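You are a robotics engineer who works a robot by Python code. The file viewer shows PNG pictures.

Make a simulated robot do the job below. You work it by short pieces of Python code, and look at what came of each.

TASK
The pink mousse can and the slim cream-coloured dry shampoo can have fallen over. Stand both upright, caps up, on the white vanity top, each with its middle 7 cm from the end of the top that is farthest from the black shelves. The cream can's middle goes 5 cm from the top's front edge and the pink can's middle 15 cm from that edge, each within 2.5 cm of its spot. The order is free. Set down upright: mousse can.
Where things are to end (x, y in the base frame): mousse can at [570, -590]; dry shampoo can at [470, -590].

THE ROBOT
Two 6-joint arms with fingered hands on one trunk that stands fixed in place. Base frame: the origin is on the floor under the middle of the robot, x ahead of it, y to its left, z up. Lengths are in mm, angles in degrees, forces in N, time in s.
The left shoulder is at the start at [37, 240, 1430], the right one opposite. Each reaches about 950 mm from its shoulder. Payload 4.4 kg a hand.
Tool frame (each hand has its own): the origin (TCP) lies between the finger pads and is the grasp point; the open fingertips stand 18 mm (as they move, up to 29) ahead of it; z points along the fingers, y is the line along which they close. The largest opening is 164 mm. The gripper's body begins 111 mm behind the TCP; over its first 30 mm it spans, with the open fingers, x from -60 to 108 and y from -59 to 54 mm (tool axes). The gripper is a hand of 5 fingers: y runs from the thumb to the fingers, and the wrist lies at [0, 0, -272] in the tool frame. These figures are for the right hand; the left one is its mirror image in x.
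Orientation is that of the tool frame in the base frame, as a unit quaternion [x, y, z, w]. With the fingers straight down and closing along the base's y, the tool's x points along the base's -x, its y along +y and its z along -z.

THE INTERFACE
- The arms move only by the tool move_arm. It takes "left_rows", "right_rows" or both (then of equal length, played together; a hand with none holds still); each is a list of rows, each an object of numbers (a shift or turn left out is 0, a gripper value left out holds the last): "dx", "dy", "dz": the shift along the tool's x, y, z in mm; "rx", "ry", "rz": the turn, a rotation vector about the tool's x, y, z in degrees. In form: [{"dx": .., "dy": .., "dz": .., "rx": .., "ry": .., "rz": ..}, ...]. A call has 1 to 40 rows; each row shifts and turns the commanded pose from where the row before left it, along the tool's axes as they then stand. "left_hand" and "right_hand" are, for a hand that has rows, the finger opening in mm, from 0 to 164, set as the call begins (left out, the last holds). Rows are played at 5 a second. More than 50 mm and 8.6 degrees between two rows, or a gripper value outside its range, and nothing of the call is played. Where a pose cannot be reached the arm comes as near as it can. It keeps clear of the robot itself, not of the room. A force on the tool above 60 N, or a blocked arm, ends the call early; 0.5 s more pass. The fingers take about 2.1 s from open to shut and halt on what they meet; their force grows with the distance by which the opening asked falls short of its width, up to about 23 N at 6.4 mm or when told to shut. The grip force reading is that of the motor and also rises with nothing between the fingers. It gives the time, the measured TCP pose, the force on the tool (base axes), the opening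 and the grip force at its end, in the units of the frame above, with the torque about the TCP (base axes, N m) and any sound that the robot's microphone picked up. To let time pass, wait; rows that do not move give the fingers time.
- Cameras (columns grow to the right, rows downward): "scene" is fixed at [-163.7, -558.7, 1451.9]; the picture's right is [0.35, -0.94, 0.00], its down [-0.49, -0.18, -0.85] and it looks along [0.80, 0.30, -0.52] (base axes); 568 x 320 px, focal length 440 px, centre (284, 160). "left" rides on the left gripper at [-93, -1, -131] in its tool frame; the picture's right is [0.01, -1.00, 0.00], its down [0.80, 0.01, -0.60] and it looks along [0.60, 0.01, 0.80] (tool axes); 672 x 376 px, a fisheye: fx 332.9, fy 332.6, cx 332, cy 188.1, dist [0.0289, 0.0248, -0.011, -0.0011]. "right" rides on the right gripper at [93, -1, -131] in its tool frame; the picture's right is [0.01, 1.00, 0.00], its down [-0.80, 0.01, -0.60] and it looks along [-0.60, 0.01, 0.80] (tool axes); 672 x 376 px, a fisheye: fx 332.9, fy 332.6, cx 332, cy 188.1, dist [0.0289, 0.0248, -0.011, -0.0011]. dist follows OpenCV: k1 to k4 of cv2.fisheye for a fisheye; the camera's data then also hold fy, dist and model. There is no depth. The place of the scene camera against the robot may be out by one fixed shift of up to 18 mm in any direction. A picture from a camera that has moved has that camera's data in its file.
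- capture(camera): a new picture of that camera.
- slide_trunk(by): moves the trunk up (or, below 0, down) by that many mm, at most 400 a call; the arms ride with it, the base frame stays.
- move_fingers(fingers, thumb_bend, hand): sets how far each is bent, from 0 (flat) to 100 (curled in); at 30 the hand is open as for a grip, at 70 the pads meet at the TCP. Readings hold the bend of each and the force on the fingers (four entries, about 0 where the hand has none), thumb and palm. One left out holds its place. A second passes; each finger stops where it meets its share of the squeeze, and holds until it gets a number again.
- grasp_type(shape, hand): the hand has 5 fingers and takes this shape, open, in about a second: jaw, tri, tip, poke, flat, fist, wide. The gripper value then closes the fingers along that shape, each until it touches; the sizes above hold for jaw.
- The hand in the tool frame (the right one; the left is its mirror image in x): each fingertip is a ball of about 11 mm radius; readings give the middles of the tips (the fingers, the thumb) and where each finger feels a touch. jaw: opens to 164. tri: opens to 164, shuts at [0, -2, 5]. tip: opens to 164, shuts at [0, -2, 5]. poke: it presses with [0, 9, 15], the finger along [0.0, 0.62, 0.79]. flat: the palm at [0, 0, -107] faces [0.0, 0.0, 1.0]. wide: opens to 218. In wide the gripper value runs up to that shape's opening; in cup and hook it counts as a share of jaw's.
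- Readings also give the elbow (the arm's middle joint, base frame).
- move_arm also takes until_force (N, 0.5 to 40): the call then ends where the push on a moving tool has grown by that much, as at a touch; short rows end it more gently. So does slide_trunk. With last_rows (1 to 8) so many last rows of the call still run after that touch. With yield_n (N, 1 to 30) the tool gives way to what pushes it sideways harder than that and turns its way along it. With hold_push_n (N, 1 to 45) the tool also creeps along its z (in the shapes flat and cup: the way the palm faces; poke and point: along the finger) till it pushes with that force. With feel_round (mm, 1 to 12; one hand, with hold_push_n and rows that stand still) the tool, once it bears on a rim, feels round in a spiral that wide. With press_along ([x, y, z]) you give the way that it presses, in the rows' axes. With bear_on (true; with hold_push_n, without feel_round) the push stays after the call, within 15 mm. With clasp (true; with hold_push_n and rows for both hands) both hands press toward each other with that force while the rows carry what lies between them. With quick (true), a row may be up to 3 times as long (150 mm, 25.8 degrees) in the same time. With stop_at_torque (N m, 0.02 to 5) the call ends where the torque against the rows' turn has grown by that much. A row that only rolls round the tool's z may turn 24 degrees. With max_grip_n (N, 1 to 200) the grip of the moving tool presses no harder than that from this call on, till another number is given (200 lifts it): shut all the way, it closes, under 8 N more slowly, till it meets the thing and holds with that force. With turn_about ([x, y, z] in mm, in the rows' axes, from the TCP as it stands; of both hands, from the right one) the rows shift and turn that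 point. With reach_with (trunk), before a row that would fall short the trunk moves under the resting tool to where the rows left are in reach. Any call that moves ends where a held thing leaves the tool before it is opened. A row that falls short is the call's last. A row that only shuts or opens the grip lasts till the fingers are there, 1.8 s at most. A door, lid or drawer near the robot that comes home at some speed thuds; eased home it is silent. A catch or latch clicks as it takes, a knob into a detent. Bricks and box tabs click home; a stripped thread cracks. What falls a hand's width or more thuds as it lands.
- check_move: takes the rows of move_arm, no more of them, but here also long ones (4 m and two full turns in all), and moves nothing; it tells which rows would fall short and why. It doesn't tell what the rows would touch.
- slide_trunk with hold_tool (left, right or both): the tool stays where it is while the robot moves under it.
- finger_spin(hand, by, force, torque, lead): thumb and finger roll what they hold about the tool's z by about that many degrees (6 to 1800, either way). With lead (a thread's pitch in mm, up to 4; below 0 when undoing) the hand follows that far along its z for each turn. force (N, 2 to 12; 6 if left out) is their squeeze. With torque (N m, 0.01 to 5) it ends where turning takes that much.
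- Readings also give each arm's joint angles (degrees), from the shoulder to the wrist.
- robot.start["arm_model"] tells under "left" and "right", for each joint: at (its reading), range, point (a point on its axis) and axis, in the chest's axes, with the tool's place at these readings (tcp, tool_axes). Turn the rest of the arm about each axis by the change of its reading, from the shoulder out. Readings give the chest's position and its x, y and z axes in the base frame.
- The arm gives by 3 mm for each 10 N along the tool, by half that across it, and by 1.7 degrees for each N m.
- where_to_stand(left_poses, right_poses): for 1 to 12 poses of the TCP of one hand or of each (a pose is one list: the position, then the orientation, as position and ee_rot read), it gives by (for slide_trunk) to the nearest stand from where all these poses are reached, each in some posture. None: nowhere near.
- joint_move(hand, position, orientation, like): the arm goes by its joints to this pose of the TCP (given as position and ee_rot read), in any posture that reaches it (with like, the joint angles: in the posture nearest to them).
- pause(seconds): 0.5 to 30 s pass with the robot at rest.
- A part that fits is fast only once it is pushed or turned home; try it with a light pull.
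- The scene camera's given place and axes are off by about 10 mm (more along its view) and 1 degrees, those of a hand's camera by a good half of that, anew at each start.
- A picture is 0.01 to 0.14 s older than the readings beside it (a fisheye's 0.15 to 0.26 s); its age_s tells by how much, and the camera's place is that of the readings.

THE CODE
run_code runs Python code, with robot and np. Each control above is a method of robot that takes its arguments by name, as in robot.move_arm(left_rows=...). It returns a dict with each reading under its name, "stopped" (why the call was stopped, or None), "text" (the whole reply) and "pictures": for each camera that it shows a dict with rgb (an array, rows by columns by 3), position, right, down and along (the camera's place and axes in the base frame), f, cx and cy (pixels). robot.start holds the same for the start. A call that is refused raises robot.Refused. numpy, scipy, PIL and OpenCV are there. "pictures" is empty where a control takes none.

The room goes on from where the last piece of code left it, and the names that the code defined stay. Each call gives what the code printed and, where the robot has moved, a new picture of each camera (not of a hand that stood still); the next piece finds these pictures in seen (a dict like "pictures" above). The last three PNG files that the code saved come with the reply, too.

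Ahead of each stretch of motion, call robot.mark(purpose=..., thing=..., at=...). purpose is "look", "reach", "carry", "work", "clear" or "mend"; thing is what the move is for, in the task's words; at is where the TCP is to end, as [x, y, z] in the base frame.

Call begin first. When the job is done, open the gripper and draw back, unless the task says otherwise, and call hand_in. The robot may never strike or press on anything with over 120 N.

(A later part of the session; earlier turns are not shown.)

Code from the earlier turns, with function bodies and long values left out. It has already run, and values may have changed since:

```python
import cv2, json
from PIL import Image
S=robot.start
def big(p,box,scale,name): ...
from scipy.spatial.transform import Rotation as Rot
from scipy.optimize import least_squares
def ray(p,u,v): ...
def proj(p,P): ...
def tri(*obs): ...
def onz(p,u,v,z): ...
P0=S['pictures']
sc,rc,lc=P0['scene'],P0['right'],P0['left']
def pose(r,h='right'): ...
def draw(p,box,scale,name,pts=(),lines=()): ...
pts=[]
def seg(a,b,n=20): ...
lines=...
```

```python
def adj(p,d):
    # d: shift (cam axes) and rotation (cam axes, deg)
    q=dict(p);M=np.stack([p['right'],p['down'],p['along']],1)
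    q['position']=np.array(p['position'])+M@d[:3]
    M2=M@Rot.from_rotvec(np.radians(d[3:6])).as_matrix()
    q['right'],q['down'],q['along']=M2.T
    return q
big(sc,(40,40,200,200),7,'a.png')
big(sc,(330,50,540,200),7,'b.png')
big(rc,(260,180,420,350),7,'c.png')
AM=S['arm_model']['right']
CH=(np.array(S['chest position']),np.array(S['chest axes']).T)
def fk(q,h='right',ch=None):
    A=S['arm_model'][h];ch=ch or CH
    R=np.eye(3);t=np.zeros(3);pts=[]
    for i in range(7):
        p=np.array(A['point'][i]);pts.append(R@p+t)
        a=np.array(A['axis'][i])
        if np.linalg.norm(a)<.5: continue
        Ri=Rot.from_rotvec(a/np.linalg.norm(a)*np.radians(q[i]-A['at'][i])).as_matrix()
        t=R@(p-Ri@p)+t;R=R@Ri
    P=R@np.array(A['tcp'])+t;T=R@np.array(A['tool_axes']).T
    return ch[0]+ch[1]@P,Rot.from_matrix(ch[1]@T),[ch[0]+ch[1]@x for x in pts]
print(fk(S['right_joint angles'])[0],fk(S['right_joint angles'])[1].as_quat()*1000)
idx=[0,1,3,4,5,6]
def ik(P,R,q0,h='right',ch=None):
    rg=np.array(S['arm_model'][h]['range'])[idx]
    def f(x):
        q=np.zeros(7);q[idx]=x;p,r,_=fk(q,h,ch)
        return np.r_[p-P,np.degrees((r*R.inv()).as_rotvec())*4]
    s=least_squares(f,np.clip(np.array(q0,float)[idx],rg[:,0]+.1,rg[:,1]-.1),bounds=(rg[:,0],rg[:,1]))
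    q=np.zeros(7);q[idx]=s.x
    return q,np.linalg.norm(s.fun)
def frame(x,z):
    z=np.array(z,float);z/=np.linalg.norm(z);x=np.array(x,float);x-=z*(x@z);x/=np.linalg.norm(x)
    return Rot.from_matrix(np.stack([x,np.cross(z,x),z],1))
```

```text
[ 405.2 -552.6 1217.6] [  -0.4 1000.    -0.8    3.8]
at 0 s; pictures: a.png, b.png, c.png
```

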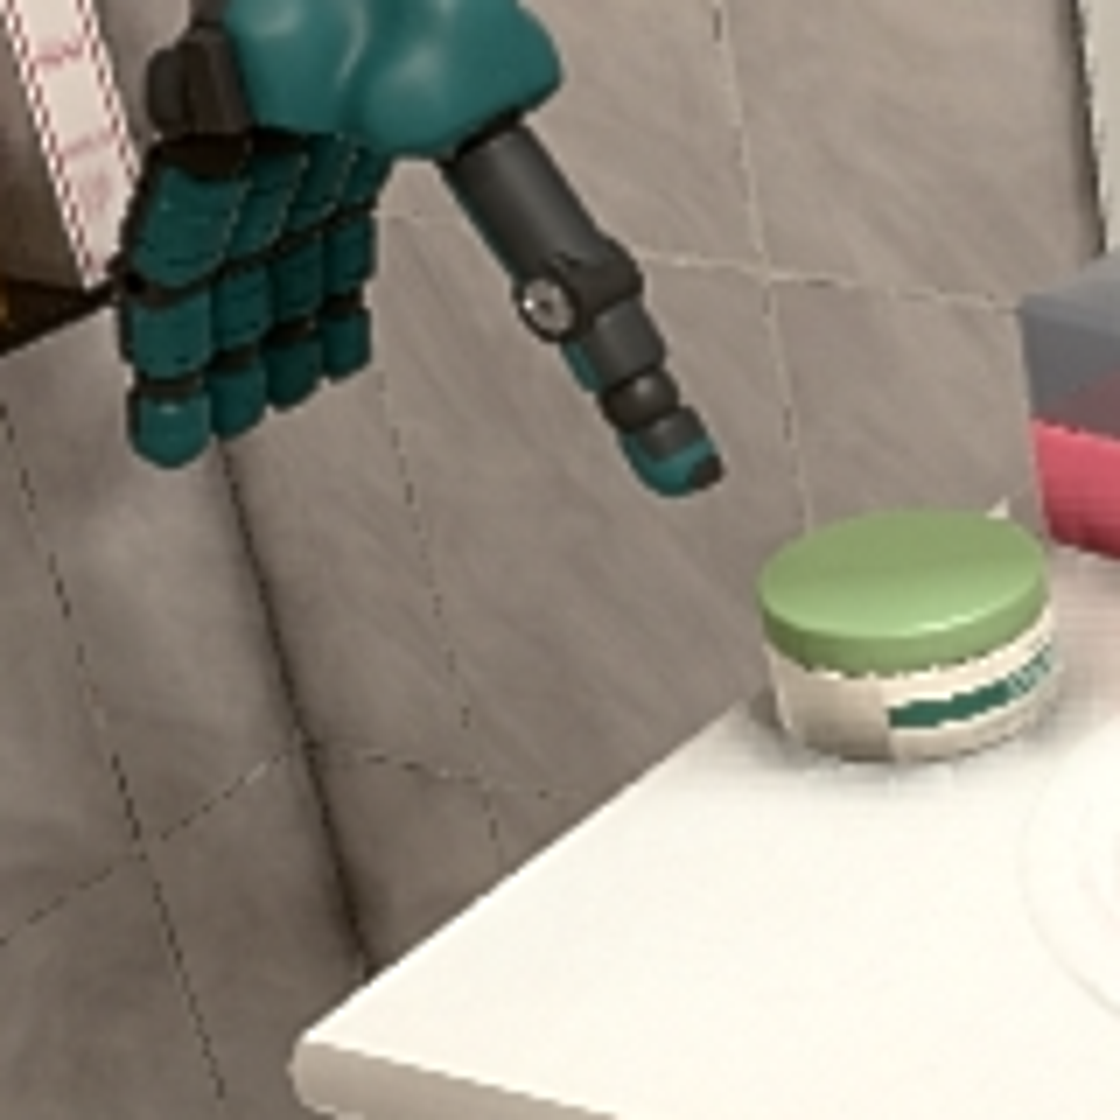

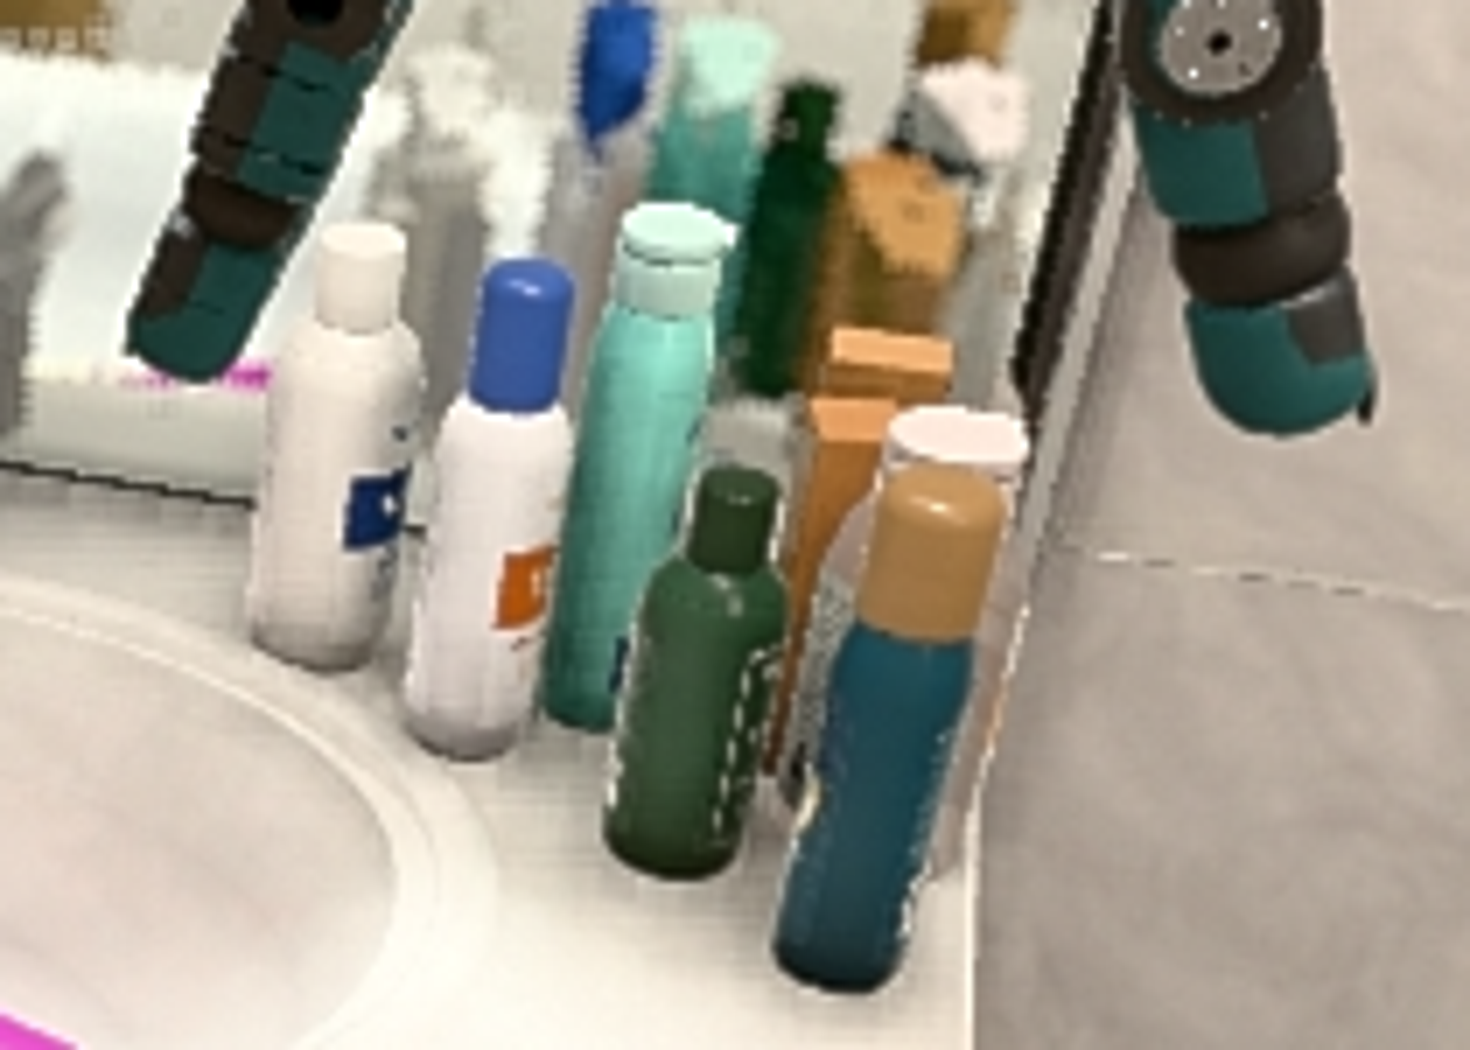

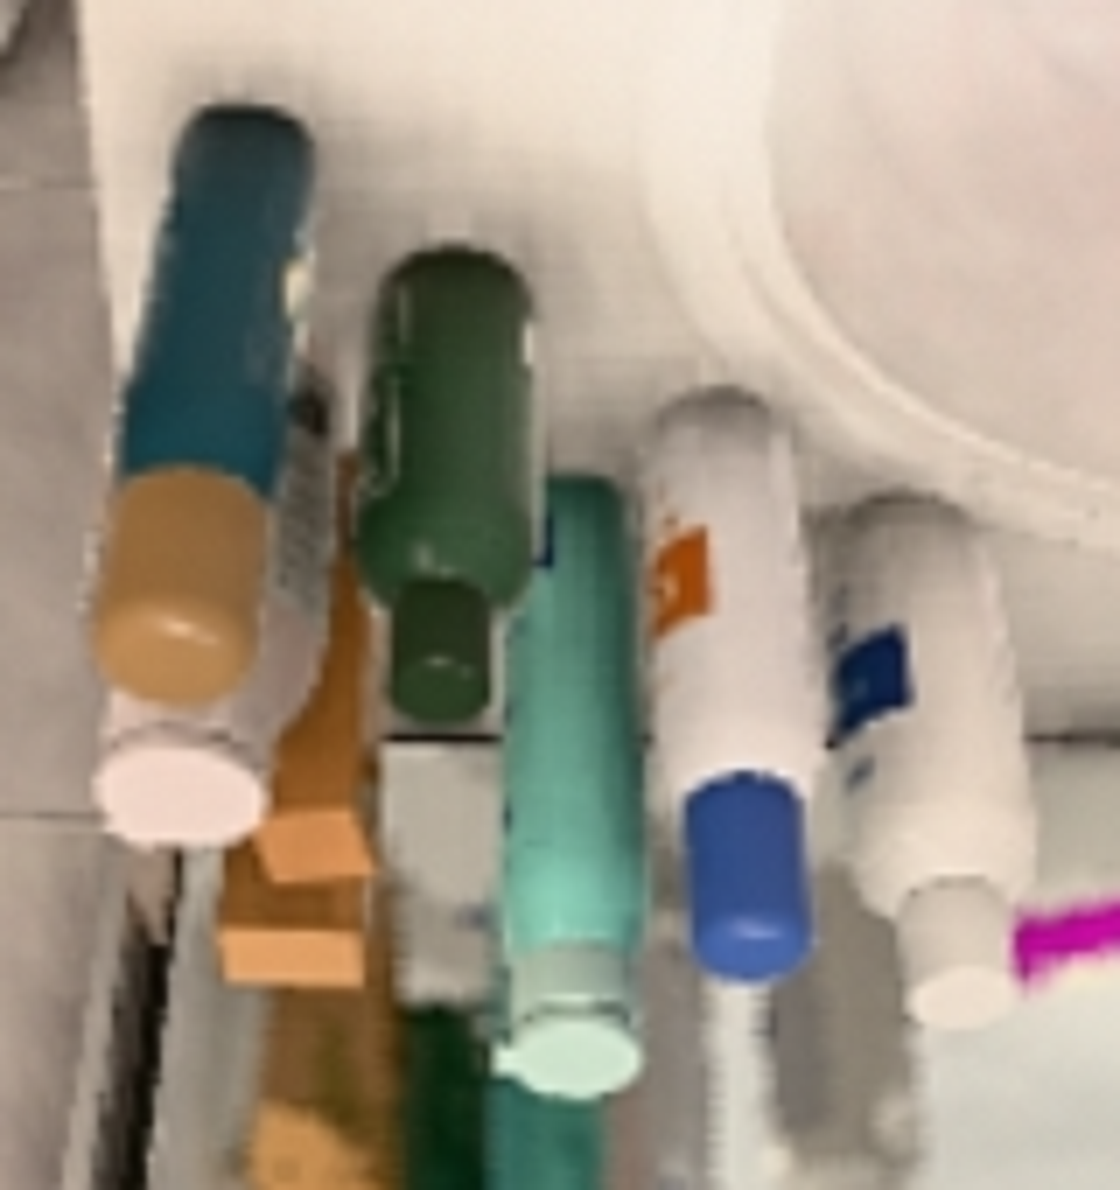

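```python
def px(box,s,x,y): return (box[0]+x/s,box[1]+y/s)
A_=(40,40);B_=(330,50);C_=(260,180)
views={'s0':('scene',sc),'r0':('right',rc),'l0':('left',lc)}
pl,Rl=pose(S,'left');pr,Rr=pose(S,'right')
known=[ # view, 3D, px, sigma
 ('s0',pl+Rl.apply(S['left_fingertips'][3]),px(A_,7,168,432),1.2),
 ('s0',pl+Rl.apply(S['left_fingertips'][0]),px(A_,7,338,352),1.5),
 ('s0',pl+Rl.apply(S['left_fingertips'][4]),px(A_,7,672,460),1.2),
 ('s0',pr+Rr.apply(S['right_fingertips'][4]),px(B_,7,1275,370),2.5),
 ('s0',pr+Rr.apply(S['right_fingertips'][0]),px(B_,7,190,325),2.5)]
free={
 'white top':[('s0',px(B_,7,363,236)),('r0',px(C_,7,962,998))],
 'mint top':[('s0',px(B_,7,674,226)),('r0',px(C_,7,575,1058))],
 'pinkish top':[('s0',px(B_,7,958,436)),('r0',px(C_,7,180,795))],
 'orange1':[('s0',px(B_,7,892,347)),('r0',px(C_,7,293,956))],
 'green top':[('s0',px(B_,7,738,483)),('r0',px(C_,7,440,688))],
 'pink cap end':[('s0',(338,205.5)),('r0',(417.2,157.8))],
 'cream label':[('s0',(286.8,195)),('r0',(477,163.7))],
 'jar':[('s0',px(A_,7,902,575)),('l0',(576,104))],
 'FL':[('s0',px(A_,7,300,1040)),('l0',(418.7,280.2)),('r0',(672.5,98))],
 'FR':[('s0',(465.3,284.5)),('r0',(260,48.7))],
}
def bundle(views,known,free,extra=None,verbose=True):
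    names=list(free);cams=['scene','right','left']
    x0=np.r_[np.zeros(18),870.,np.concatenate([tri(*[(views[v][1],*q) for v,q in free[n]])[0] for n in names])]
    def unpack(x):
        D={c:x[6*i:6*i+6] for i,c in enumerate(cams)}
        V={k:adj(p,D[c]) for k,(c,p) in views.items()}
        return D,V,x[18],{n:x[19+3*i:22+3*i] for i,n in enumerate(names)}
    def f(x):
        D,V,zt,X=unpack(x);r=[]
        r+=list(D['scene']/np.array([10,10,14,.7,.7,.7]))+list(D['right']/np.array([3.5,3.5,5,.45,.45,.45]))+list(D['left']/np.array([3.5,3.5,5,.45,.45,.45]))
        for v,P,q,s in known: r+=list((proj(V[v],P)[0]-q)/s)
        for n in names:
            for v,q in free[n]: r+=list((proj(V[v],X[n])[0]-q)/0.8)
        r+=list((X['FR']-[420,-660,zt])/2)+[(X['FL'][0]-420)/2,(X['FL'][2]-zt)/1]
        if extra: r+=list(extra(V,X,zt))
        return np.array(r)
    s=least_squares(f,x0);D,V,zt,X=unpack(s.x)
    if verbose:
        print('cost',s.cost,len(s.fun),'ztop',zt,'sd',np.sqrt(np.linalg.inv(s.jac.T@s.jac)[18,18]))
        for c in D: print(c,np.round(D[c],2).tolist())
        for n in X: print(n,X[n],[np.round(proj(V[v],X[n])[0]-q,1).tolist() for v,q in free[n]])
    return D,V,zt,X
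D,V,zt,X=bundle(views,known,free)
s1,r1=V['s0'],V['r0']
print('teal base front',onz(s1,*px(B_,7,835,992),zt),onz(r1,*px(C_,7,248,105),zt))
print('green base front',onz(s1,*px(B_,7,670,880),zt),onz(r1,*px(C_,7,455,245),zt))
for n,(u,v) in dict(rimR=(1160,525),rimL=(597,475),rimF=(900,630),rimB=(850,388)).items(): print(n,onz(s1,u/3,v/3,zt))
```

```text
cost 5.123346980034147 75 ztop 875.4249023085813 sd 2.596712259932527
scene [-0.55, 8.2, 4.5, -0.48, -0.17, 0.27]
right [-1.3, -2.11, -4.42, 0.38, -0.15, -0.25]
left [0.84, 3.22, -2.71, -0.4, 0.13, 0.08]
white top [ 843.1 -432.  1039.3] [[0.1, 0.1], [0.1, 0.1]]
mint top [ 835.6 -532.3 1059.5] [[0.2, 0.1], [0.1, 0.0]]
pinkish top [ 764.4 -626.3 1031.6] [[0.1, -0.0], [0.1, -0.0]]
orange1 [ 854.2 -605.7 1019.9] [[-0.3, 0.0], [-0.2, 0.0]]
green top [ 739.1 -566.2 1017.4] [[0.1, 0.0], [0.1, -0.0]]
pink cap end [ 636.9 -391.3  812.3] [[0.2, 0.1], [0.2, 0.0]]
cream label [ 653.4 -257.2  798.6] [[-0.4, -0.4], [-0.4, -0.2]]
jar [676.5  71.7 930.1] [[-0.0, 0.0], [0.0, -0.0]]
FL [421.8 137.9 875.4] [[-0.1, 0.5], [0.1, 0.2], [0.2, -0.0]]
FR [ 420.7 -660.4  875.7] [[-0.3, 0.0], [-0.2, -0.1]]
teal base front [ 686.7 -622.9  875.4] [ 682.4 -619.3  875.4]
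green base front [ 733.5 -569.1  875.4] [ 728.9 -565.8  875.4]
rimR [ 706.  -484.4  875.4]
rimL [623.2 -39.9 875.4]
rimF [ 515.5 -337.8  875.4]
rimB [ 835.3 -182.   875.4]
at 0 s; pictures: none, as the robot has not moved
```

```python
def raydist(p,q,a,d):
    o,r=ray(p,*q);n=np.cross(r,d);n/=np.linalg.norm(n);return abs((o-a)@n)
def circ(c,d,r,n=40):
    d=d/np.linalg.norm(d);u=np.cross(d,[0,0,1.]);
    if np.linalg.norm(u)<1e-3:u=np.array([1.,0,0])
    u/=np.linalg.norm(u);w=np.cross(u,d);t=np.linspace(0,2*np.pi,n)
    return c+r*(np.outer(np.cos(t),u)+np.outer(np.sin(t),w))
def cyl_lines(p,a,b,r,col):
    d=(b-a)/np.linalg.norm(b-a);n=np.cross(d,(a+b)/2-p['position']);n/=np.linalg.norm(n)
    return [(circ(a,d,r),col),(circ(b,d,r),col),(seg(a+r*n,b+r*n),col),(seg(a-r*n,b-r*n),col)]
def fitcyl(a0,b0,r0,side,ea,eb,prior=None):
    def f(x):
        a,b,r=x[:3],x[3:6],x[6];d=(b-a)/np.linalg.norm(b-a);res=[]
        for p,q in side: res.append((raydist(p,q,a,d)-r)*p['f']/np.linalg.norm((a+b)/2-p['position']))
        for c,E in((a,ea),(b,eb)):
            for p,q in E:
                C=proj(p,circ(c,d,r,400));res.append(np.min(np.linalg.norm(C-q,axis=1)))
        res+=list((x-np.r_[a0,b0,r0])/60)
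        if prior: res+=list(prior(a,b,r))
        return res
    s=least_squares(f,np.r_[a0,b0,r0],diff_step=1e-4,x_scale=1.0)
    a,b,r=s.x[:3],s.x[3:6],s.x[6]
    print('cap',a,'base',b,'r',round(r,1),'len',round(np.linalg.norm(a-b),1),'res',np.round(s.fun[:-7],1))
    return a,b,r
sb=lambda x,y:(230+x/10,150+y/10); rb=lambda x,y:(380+x/9,100+y/9); lb=lambda x,y:(400+x/4,y/4)
l1=V['l0']
pink=fitcyl(np.array([637,-391,812.]),np.array([705,-175,800.]),23,
  [(s1,sb(480,203)),(s1,sb(720,310)),(s1,sb(930,405)),(s1,sb(1080,475)),(r1,rb(330,622)),(r1,rb(600,732)),(r1,rb(850,835)),(r1,rb(420,430)),(r1,rb(470,450))],
  [(s1,sb(1133,545)),(s1,sb(1032,570)),(s1,sb(1100,492)),(r1,rb(277,555)),(r1,rb(388,490)),(r1,rb(365,425))],
  [(s1,sb(342,275)),(s1,sb(375,215)),(s1,sb(420,188))])
cream=fitcyl(np.array([670,-150,780.]),np.array([605,-335,790.]),21,
  [(s1,sb(300,445)),(s1,sb(460,555)),(s1,sb(420,345)),(s1,sb(650,462)),(s1,sb(880,585)),(r1,rb(620,305)),(r1,rb(950,465)),(r1,rb(560,490)),(r1,rb(930,655))],
  [(s1,sb(195,345)),(s1,sb(225,290)),(s1,sb(270,268))],
  [(r1,rb(555,288)),(r1,rb(472,415)),(r1,rb(565,370))])
for p,box,s,n in((s1,(230,150,370,230),8,'a.png'),(r1,(380,100,560,220),6,'b.png'),(l1,(572,0,672,160),6,'c.png')):
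    draw(p,box,s,n,lines=cyl_lines(p,*pink,(0,0,255))+cyl_lines(p,*cream,(255,0,0)))
```

```text
cap [ 641.1 -389.   801.4] base [ 734.7 -163.2  795.4] r 22.2 len 244.5 res [-1.2 -0.4  0.1  0.3  0.2  0.2  0.1  0.7  0.9  0.3  0.2  0.1  0.   0.1  1.1  0.7  1.6  2.4]
cap [ 686.5 -158.   786. ] base [ 616.  -344.7  780. ] r 20.7 len 199.6 res [-1.1  0.5 -0.6  0.1  0.1  0.7  0.3  0.2  0.3  0.1  0.1  0.4  0.5  0.   0.1]
at 0 s; pictures: a.png, b.png, c.png
```

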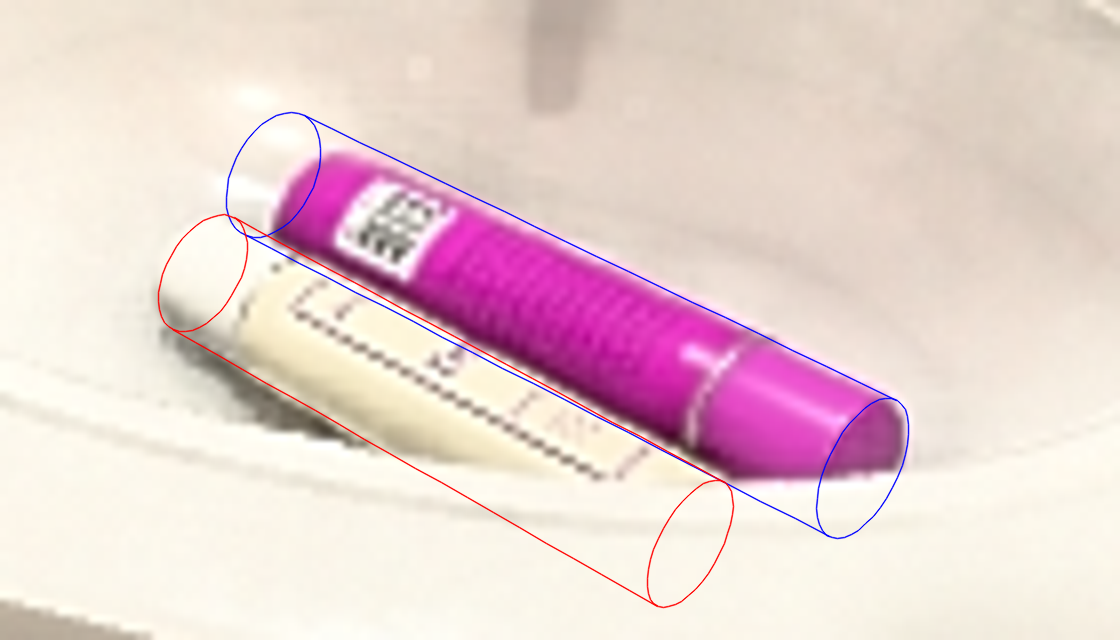

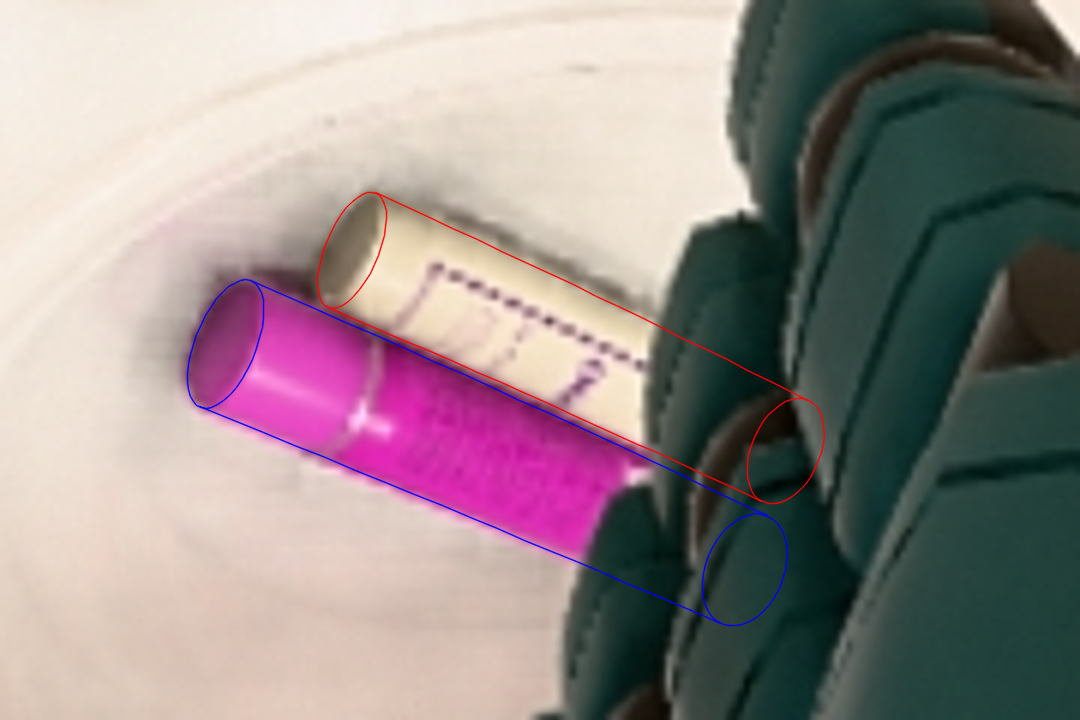

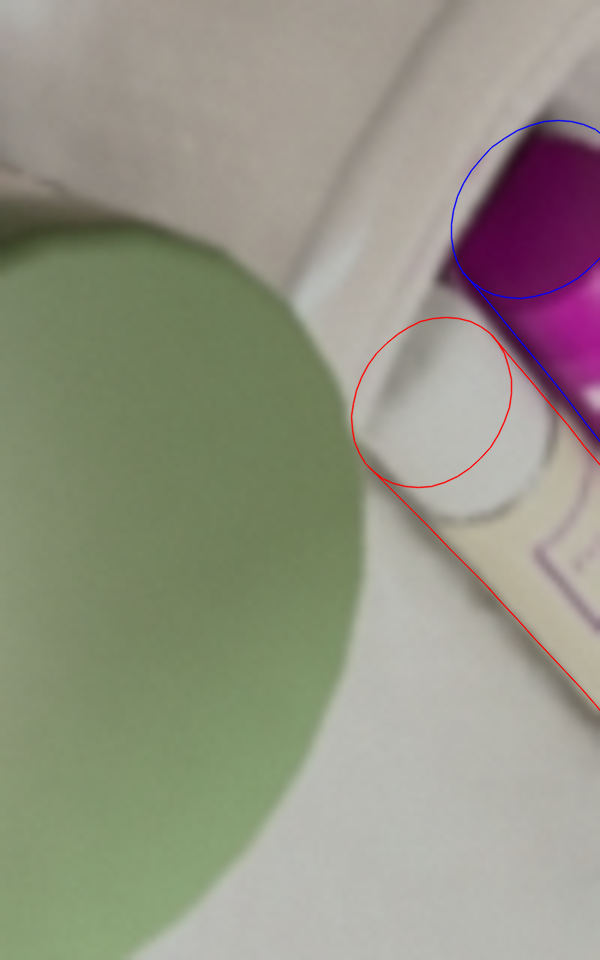

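```python
def ony(p,u,v,y):
    o,d=ray(p,u,v);return o+d*(y-o[1])/d[1]
for n,(u,v) in dict(spout_tip=(910,385),spout_top=(915,365),lever_tip=(920,332),body_top=(957,290),body_base=(955,372)).items(): print(n,ony(s1,u/3,v/3,-260),onz(s1,u/3,v/3,zt))
print('brush',tri((l1,228,160),(r1,632,0)))
print('shelf pts',[ony(s1,u/3,v/3,y) for u,v in((0,325),(168,250)) for y in(350,400,450)])
print('wall floor left',onz(l1,210,110,0),onz(l1,243,262,0))
Pg=np.array([684,-282,800.]);ax=np.array([-.38,-.92,0])
Rg=frame(ax,[0,0,-1])
def Rplace(head,pitch=0): return frame([0,0,1],[np.cos(np.radians(head)),np.sin(np.radians(head)),0])
Rc=frame(-ax,[0,0,-1]);Pc=np.array([660,-255,780.])
def chest(dz): return (CH[0]+[7,0,dz-4],CH[1])
rng=np.random.default_rng(0)
def allik(P,R,ch,n=25,h='right'):
    rg=np.array(S['arm_model'][h]['range']);out=[]
    for i in range(n):
        q,e=ik(P,R,rng.uniform(rg[:,0],rg[:,1]+1e-9),h,ch)
        if e<1 and not any(np.abs(q-o).max()<2 for o in out): out.append(q)
    return out
for dz in(-150,-200,-260,-320):
    print('--- trunk',dz)
    for n,P,R in(('pink',Pg,Rg),('cream',Pc,Rc),('pinkplace',[570,-590,990],Rplace(-40)),('creamplace',[470,-590,975],Rplace(-45))):
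        for q in allik(np.array(P,float),R,chest(dz),14): print(n,q,'elbow',fk(q,ch=chest(dz))[2][3])
L=lambda P,R:list(map(float,P))+list(map(float,R.as_quat()))
print(robot.where_to_stand(right_poses=[L(Pg,Rg),L(Pc,Rc),L([570,-590,990],Rplace(-40)),L([470,-590,975],Rplace(-45))]))
```

```text
spout_tip [ 771.1 -260.   924.4] [ 859.4 -231.8  875.4]
spout_top [ 783.8 -260.   937. ] [ 899.3 -223.6  875.4]
lever_tip [ 795.7 -260.   962.3] [ 969.3 -206.1  875.4]
body_top [ 905.7 -260.   954.8] [1079.7 -211.5  875.4]
body_base [ 910.  -260.   869.2] [ 898.3 -263.2  875.4]
brush (array([213.4, 568.1, 261.4]), [2.0, 2.0])
shelf pts [array([ 452.7,  350. , 1024.2]), array([ 486.6,  400. , 1001.2]), array([520.6, 450. , 978.1]), array([ 616.2,  350. , 1021.1]), array([659.2, 400. , 997.9]), array([702.1, 450. , 974.7])]
wall floor left [272.5 701.9   0. ] [-587.9  726.4    0. ]
--- trunk -150
pink [  57.7   15.4    0.    29.7   16.2  -87.  -156.8] elbow [ 359.5 -277.6 1118.8]
pink [  57.7   15.4    0.    29.6 -163.8   86.9   23.2] elbow [ 359.6 -277.5 1119. ]
cream [ 50.2  12.3   0.   42.3  14.  -91.3  26.7] elbow [ 333.3 -271.6 1074.2]
pinkplace [ -3.5  32.7   0.  103.6 -49.4 -46.9 169. ] elbow [  35.  -434.6  970. ]
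pinkplace [ -3.5  32.7   0.  103.6 130.6  46.9 -11. ] elbow [  35.1 -434.5  969.9]
creamplace [-16.7  31.5   0.  114.4 124.7  52.9  -6.2] elbow [ -48.9 -425.8  973.4]
--- trunk -200
pink [  56.6   16.6    0.    40.3 -163.    96.4   24.9] elbow [ 356.3 -286.9 1065.1]
cream [ 50.3  13.5   0.   50.6  15.  -99.7  28. ] elbow [ 334.  -278.6 1026.4]
pinkplace [ -2.6  38.1   0.  109.9 139.4  52.9 -16.5] elbow [  41.1 -461.6  939.4]
pinkplace [ -2.6  38.1   0.  109.9 -40.6 -52.9 163.5] elbow [  41.1 -461.7  939.5]
creamplace [-16.3  38.4   0.  121.4 -46.7 -59.9 169.3] elbow [ -42.8 -460.9  946.7]
creamplace [-16.3  38.3   0.  121.4 133.3  59.9 -10.7] elbow [ -42.7 -460.8  946.6]
--- trunk -260
pink [  58.1   18.3    0.    47.2   18.4 -104.8 -153.7] elbow [ 361.  -294.2 1016.7]
pink [  58.1   18.3    0.    47.2 -161.6  104.8   26.3] elbow [ 361.1 -294.1 1016.8]
cream [  52.3   15.1    0.    56.9 -163.3  107.9 -150.5] elbow [ 341.7 -285.1  979.4]
cream [  52.3   15.1    0.    57.    16.8 -108.    29.5] elbow [ 341.7 -285.2  979.4]
pinkplace [ -0.5  46.    0.  116.1 148.9  60.7 -19.9] elbow [  53.9 -497.5  912.6]
creamplace [-15.   49.5   0.  128.5 143.3  70.  -11.8] elbow [ -26.8 -511.2  931.9]
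creamplace [-15.   49.5   0.  128.5 -36.7 -70.  168.2] elbow [ -26.8 -511.3  932.1]
--- trunk -320
pink [  61.4   20.1    0.    50.6   20.  -111.6 -152.6] elbow [ 370.1 -298.7  978.8]
pink [  61.5   20.1    0.    50.6 -160.   111.6   27.4] elbow [ 370.1 -298.7  978.9]
cream [  55.7   16.9    0.    60.6   18.9 -114.9   30.9] elbow [ 353.5 -290.3  940.9]
cream [  55.7   16.9    0.    60.5 -161.1  114.9 -149.1] elbow [ 353.6 -290.2  940.9]
pinkplace [  2.4  55.4   0.  120.6 -21.9 -68.2 159.7] elbow [  69.7 -533.6  899.2]
pinkplace [  2.4  55.3   0.  120.6 158.1  68.2 -20.4] elbow [  69.8 -533.5  899. ]
creamplace [-13.4  65.2   0.  133.9 154.5  80.5  -6.9] elbow [  -3.6 -564.   950.1]
{'stopped': None, 'text': 'by: None', 'by': None, 'pictures': {}}
at 0 s; pictures: scene
```

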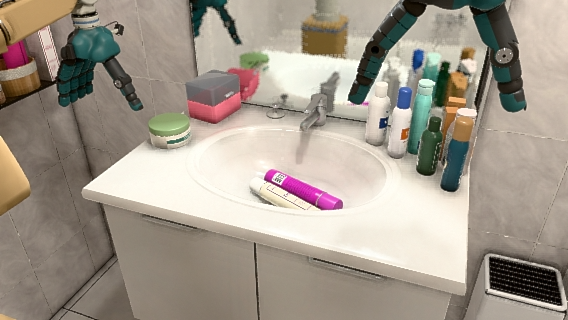

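```python
for n,p in(('pink',L(Pg,Rg)),('cream',L(Pc,Rc)),('pp',L([570,-590,990],Rplace(-40))),('cp',L([470,-590,975],Rplace(-45)))):
    print(n,robot.where_to_stand(right_poses=[p])['text'])
def flip(q):
    w=lambda a:(a+180)%360-180
    q=q.copy();q[4]=w(q[4]+180);q[5]=-q[5];q[6]=w(q[6]+180);return q
for dz in(0,-150,-200):
  for n,P in(('pinkplace',[570,-590,990]),('creamplace',[470,-590,975])):
    print('---',dz,n)
    for hd in range(30,-121,-15):
        s=allik(np.array(P,float),Rplace(hd),chest(dz),6)
        if s:
            q=s[0] if s[0][5]<0 else flip(s[0])
            print(hd,q,flip(q)[4:],'elbow',fk(q,ch=chest(dz))[2][3],len(s))
```

```text
pink by: None
cream by: -300.0
pp by: -100.0
cp by: 0.0
--- 0 pinkplace
15 [  6.4  43.1   0.   40.1 163.4 -55.7 -36.1] [-16.6  55.7 143.9] elbow [  94.9 -483.  1165.7] 2
0 [  -3.5   39.7    0.    61.8 -177.4  -31.5  -52.6] [  2.6  31.5 127.4] elbow [  35.8 -469.3 1145.4] 1
-15 [  -6.1   33.9    0.    73.  -134.4  -20.1  -98.8] [45.6 20.1 81.2] elbow [  18.7 -440.7 1124. ] 2
-30 [  -4.1   26.7    0.    77.5  -93.9  -27.3 -145.3] [86.1 27.3 34.7] elbow [  30.6 -402.2 1101.5] 1
-45 [   1.4   19.8    0.    75.7  -83.5  -42.  -161.7] [96.5 42.  18.3] elbow [  66.4 -362.6 1086.8] 2
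-60 [  10.    14.9    0.    67.6  -82.4  -58.  -165.7] [97.6 58.  14.3] elbow [ 121.9 -330.8 1087.5] 1
-75 [  22.1   12.6    0.    51.6  -81.5  -73.6 -162.9] [98.5 73.6 17.1] elbow [ 195.4 -308.9 1110.8] 2
--- 0 creamplace
15 [ -9.5  44.9   0.   52.8 172.5 -56.4 -41.1] [ -7.5  56.4 138.9] elbow [   1.8 -492.9 1167.7] 1
0 [ -17.4   41.2    0.    70.4 -168.1  -36.3  -59.5] [ 11.9  36.3 120.5] elbow [ -47.3 -474.1 1158.9] 1
-15 [ -19.8   35.     0.    81.2 -134.5  -26.1  -96.6] [45.5 26.1 83.4] elbow [ -65.8 -443.  1139.4] 2
-30 [ -18.    27.2    0.    86.7 -100.6  -30.1 -136.7] [79.4 30.1 43.3] elbow [ -58.6 -402.5 1112.5] 2
-45 [ -13.    19.6    0.    87.1  -87.   -42.4 -157.2] [93.  42.4 22.8] elbow [ -27.8 -360.8 1088.1] 1
-60 [  -5.2   13.9    0.    82.4  -83.8  -57.5 -165.3] [96.2 57.5 14.7] elbow [  22.7 -328.3 1074.2] 2
-75 [   4.8   11.1    0.    72.6  -82.4  -73.4 -166.9] [97.6 73.4 13.1] elbow [  88.  -310.3 1075.4] 2
-90 [  17.2   11.1    0.    56.6  -78.6  -88.5 -163.6] [101.4  88.5  16.4] elbow [ 165.7 -303.5 1096.1] 1
-105 [  36.1   12.8    0.    24.7  -69.5  -98.7 -150.6] [110.5  98.7  29.4] elbow [ 271.4 -295.  1159.5] 1
--- -150 pinkplace
30 [  4.6  58.5   0.   53.  159.6 -61.7 -16.7] [-20.4  61.7 163.3] elbow [  80.  -543.5 1086.9] 1
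15 [ -8.5  59.8   0.   75.2 176.6 -34.1 -28.1] [ -3.4  34.1 151.9] elbow [  15.4 -549.3 1089.6] 1
0 [ -13.9   57.6    0.    90.1 -139.2  -13.8  -73.1] [ 40.8  13.8 106.9] elbow [ -13.3 -541.5 1080.5] 2
-15 [ -13.2   50.7    0.    99.7  -58.4  -19.7 -160.6] [121.6  19.7  19.4] elbow [ -15.6 -516.6 1046.2] 2
-45 [ -0.8  29.2   0.  102.4 -52.3 -51.6 167.2] [127.7  51.6 -12.8] elbow [  51.8 -415.9  959.7] 2
-60 [  8.1  21.1   0.   95.4 -62.4 -65.1 166. ] [117.6  65.1 -14. ] elbow [ 109.4 -368.   946.4] 2
-75 [ 18.4  16.9   0.   83.  -70.5 -78.6 169. ] [109.5  78.6 -11. ] elbow [ 173.6 -337.6  957.8] 1
-90 [ 30.3  16.    0.   64.8 -73.9 -92.  175.3] [106.1  92.   -4.7] elbow [ 242.2 -320.9  992.5] 1
-105 [  47.2   17.     0.    34.1  -70.9 -102.4 -171.4] [109.1 102.4   8.6] elbow [ 322.5 -304.5 1066.8] 2
--- -150 creamplace
30 [-14.9  63.8   0.   65.8 176.  -61.2 -27. ] [ -4.   61.2 153. ] elbow [ -12.  -560.1 1113.5] 1
15 [ -26.6   65.5    0.    84.2 -160.6  -39.5  -46.6] [ 19.4  39.5 133.4] elbow [ -60.9 -561.  1135.1] 2
0 [ -31.6   63.6    0.    98.2 -121.9  -26.6  -86.2] [58.1 26.6 93.8] elbow [ -86.4 -553.  1133.8] 2
-15 [ -30.4   56.4    0.   108.3  -76.7  -28.2 -137.5] [103.3  28.2  42.5] elbow [ -96.8 -530.2 1097. ] 2
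-30 [ -24.8   44.5    0.   113.9  -56.   -39.7 -170.1] [124.   39.7   9.9] elbow [ -86.4 -485.8 1033.9] 2
-45 [-16.7  31.5   0.  114.4 -55.3 -52.9 173.8] [124.7  52.9  -6.2] elbow [ -48.9 -425.8  973.4] 1
-60 [ -7.4  21.3   0.  109.9 -63.  -65.6 167.5] [117.   65.6 -12.5] elbow [   8.7 -372.   938.5] 1
-75 [  2.8  16.1   0.  100.8 -71.  -79.2 166.8] [109.   79.2 -13.2] elbow [  75.  -340.5  930.7] 2
-90 [ 13.5  15.    0.   87.7 -75.3 -93.4 169.3] [104.7  93.4 -10.7] elbow [ 143.9 -329.5  943.9] 2
--- -200 pinkplace
30 [  1.1  64.3   0.   61.  164.  -56.9 -13.4] [-16.   56.9 166.6] elbow [  62.3 -561.5 1065.7] 1
0 [ -16.7   66.3    0.    96.2 -110.9  -13.5  -93.5] [69.1 13.5 86.5] elbow [ -16.7 -566.5 1078.6] 2
-15 [ -14.7   59.2    0.   105.9  -45.   -25.  -166.4] [135.   25.   13.6] elbow [ -15.7 -546.4 1038.9] 2
-30 [ -8.1  47.    0.  110.2 -36.5 -42.7 171. ] [143.5  42.7  -9. ] elbow [  10.4 -502.   976.5] 1
-45 [  0.3  34.    0.  108.8 -44.1 -57.3 161.2] [135.9  57.3 -18.8] elbow [  59.1 -440.7  925.6] 2
-60 [  9.6  24.2   0.  101.7 -56.5 -69.3 158.9] [123.5  69.3 -21.1] elbow [ 118.7 -385.1  906. ] 1
-75 [ 19.6  19.1   0.   89.6 -67.1 -81.3 161.5] [112.9  81.3 -18.5] elbow [ 181.2 -349.4  915.1] 2
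-90 [ 30.9  17.7   0.   72.3 -72.8 -93.7 167.4] [107.2  93.7 -12.6] elbow [ 245.1 -330.2  947.4] 2
-105 [  45.    18.4    0.    46.7  -72.4 -104.7  178.1] [107.6 104.7  -1.9] elbow [ 313.3 -316.  1008.8] 1
--- -200 creamplace
30 [ -20.6   71.8    0.    73.1 -174.2  -57.4  -28.5] [  5.8  57.4 151.5] elbow [ -24.2 -577.9 1111.5] 1
15 [ -33.1   76.2    0.    90.6 -143.2  -39.4  -55.1] [ 36.8  39.4 124.9] elbow [ -58.6 -581.8 1149.9] 2
0 [ -37.9   76.4    0.   104.5 -101.5  -32.7  -96.3] [78.5 32.7 83.7] elbow [ -73.4 -579.9 1158.5] 2
-15 [ -34.7   69.     0.   114.8  -64.7  -36.4 -139.1] [115.3  36.4  40.9] elbow [ -85.1 -565.7 1116. ] 2
-30 [ -26.4   54.6    0.   120.8  -46.5  -47.4 -171.4] [133.5  47.4   8.6] elbow [ -80.4 -526.1 1030.9] 2
-45 [-16.3  38.3   0.  121.4 -46.7 -59.9 169.3] [133.3  59.9 -10.7] elbow [ -42.7 -460.8  946.6] 2
-60 [ -6.   25.6   0.  116.8 -56.5 -71.1 160.7] [123.5  71.1 -19.3] elbow [  18.  -396.4  898.8] 2
-75 [  4.3  18.9   0.  107.5 -67.  -82.8 159.2] [113.   82.8 -20.8] elbow [  85.1 -356.6  887.3] 2
-90 [ 14.8  17.1   0.   94.5 -73.8 -95.6 161.6] [106.2  95.6 -18.4] elbow [ 151.7 -341.3  900. ] 2
-105 [  25.6   18.3    0.    78.   -75.7 -108.4  166.4] [104.3 108.4 -13.6] elbow [ 215.8 -339.2  930.5] 2
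at 0 s; pictures: scene
```

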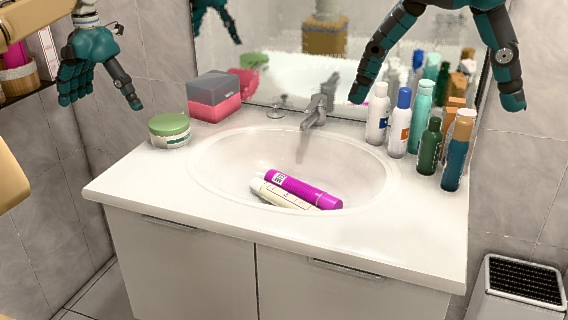

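```python
def rows_between(P0_,R0,P1,R1,n):
    out=[];p,r=np.array(P0_,float),R0;rv=(R0.inv()*R1).as_rotvec()
    for i in range(1,n+1):
        pn=np.array(P0_)+(np.array(P1)-P0_)*i/n;rn=R0*Rot.from_rotvec(rv*i/n)
        d=r.inv().apply(pn-p);w=np.degrees((r.inv()*rn).as_rotvec())
        out.append(dict(zip(('dx','dy','dz','rx','ry','rz'),map(float,np.r_[d,w]))));p,r=pn,rn
    return out
print(robot.check_move(right_rows=rows_between(pr,Rr,Pg,Rg,10))['text'])
for lean in(-10,-5,0,5,10,15,20,30):
    R=Rg*Rot.from_euler('x',lean,degrees=True)
    R2=Rg*Rot.from_euler('z',180,degrees=True)*Rot.from_euler('x',-lean,degrees=True)
    print(lean,np.round(R.apply([0,0,1]),2).tolist(),robot.where_to_stand(right_poses=[L(Pg,R)])['by'],robot.where_to_stand(right_poses=[L(Pg,R2)])['by'])
for x in(560,580,600,620,640,660,670,680,700):
    print(x,[robot.where_to_stand(right_poses=[L([x,-282,z],R_)])['by'] for R_ in (Rg,Rc) for z in(800,900,1000)])
```

```text
right hand would fall short: row 1, 2, 3, 4, 5, 6, 7, 8, 9, 10 (row 1: joint 2 at its end (1 is at the shoulder); short by 10.0 mm and 1.0 degrees; the last pose is in reach with the trunk moved by -150.0 mm; with reach_with the robot looks for a place from which the rows are in reach)
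right fingertips at the last pose, as now bent (base frame): [[580.0, -286.0, 795.0], [591.0, -259.0, 795.0], [602.0, -233.0, 795.0], [613.0, -206.0, 795.0], [771.0, -318.0, 799.0]]
-10 [-0.16, 0.07, -0.98] None None
-5 [-0.08, 0.03, -1.0] None None
0 [0.0, 0.0, -1.0] None None
5 [0.08, -0.03, -1.0] -300.0 -300.0
10 [0.16, -0.07, -0.98] -300.0 -300.0
15 [0.24, -0.1, -0.97] -300.0 -300.0
20 [0.32, -0.13, -0.94] -300.0 -300.0
30 [0.46, -0.19, -0.87] -300.0 -300.0
560 [-100.0, -100.0, 0.0, -100.0, -100.0, 0.0]
580 [-200.0, -100.0, 0.0, -200.0, -100.0, 0.0]
600 [-200.0, -100.0, 0.0, -200.0, -100.0, 0.0]
620 [-200.0, -100.0, 0.0, -200.0, -100.0, 0.0]
640 [-200.0, None, None, -200.0, None, None]
660 [None, -200.0, None, None, -200.0, None]
670 [-300.0, None, None, -300.0, None, None]
680 [None, None, None, None, None, None]
700 [None, None, None, None, None, None]
at 0 s; pictures: scene
```

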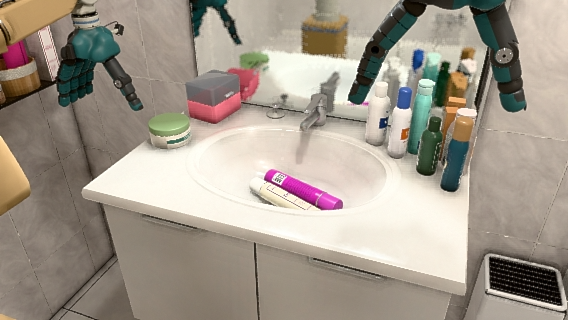

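```python
def avg(cam,n=6):
    ims=[]
    for i in range(n):
        r=robot.capture(camera=cam);p=r['pictures'][cam];ims.append(np.asarray(p['rgb']).astype(float))
    p=dict(p);p['rgb']=np.mean(ims,0);return p,r['t']
sa,t=avg('scene',4);la,t=avg('left',4);ra,t=avg('right',4);print(t)
def enh(p,box,s,name,g=1.0,lo=0,hi=255):
    im=np.asarray(p['rgb']).astype(np.float32)[box[1]:box[3],box[0]:box[2]]
    im=cv2.resize(im,None,fx=s,fy=s,interpolation=cv2.INTER_CUBIC)
    im=np.clip((im-lo)/(hi-lo),0,1)**g*255
    Image.fromarray(im.astype(np.uint8)).save(name)
enh(la,(612,10,672,130),10,'a.png',0.8,0,220)
enh(sa,(180,110,410,230),7,'b.png',2.5,60,255)
enh(ra,(340,90,500,270),7,'c.png',2.5,60,255)
```

```text
Traceback (most recent call last):
  File "code10", line 7, in <module>
    sa,t=avg('scene',4);la,t=avg('left',4);ra,t=avg('right',4);print(t)
         ~~~^^^^^^^^^^^
  File "code10", line 6, in avg
    p=dict(p);p['rgb']=np.mean(ims,0);return p,r['t']
                                               ~^^^^^
KeyError: 't'
at 0 s; pictures: none, as the robot has not moved
```

```python
def avg(cam,n=4):
    ims=[]
    for i in range(n):
        r=robot.capture(camera=cam);p=r['pictures'][cam];ims.append(np.asarray(p['rgb']).astype(float))
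    p=dict(p);p['rgb']=np.mean(ims,0);return p
sa=avg('scene',3);la=avg('left',3);ra=avg('right',3)
def enh(p,box,s,name,g=1.0,lo=0,hi=255):
    im=np.asarray(p['rgb']).astype(np.float32)[box[1]:box[3],box[0]:box[2]]
    im=cv2.resize(im,None,fx=s,fy=s,interpolation=cv2.INTER_CUBIC)
    im=np.clip((im-lo)/(hi-lo),0,1)**g*255
    Image.fromarray(im.astype(np.uint8)).save(name)
enh(la,(612,10,672,130),10,'a.png',0.8,0,220)
enh(sa,(180,110,410,230),7,'b.png',2.5,60,255)
enh(ra,(340,90,500,270),7,'c.png',2.5,60,255)
```

```text
at 0 s; pictures: a.png, b.png, c.png
```

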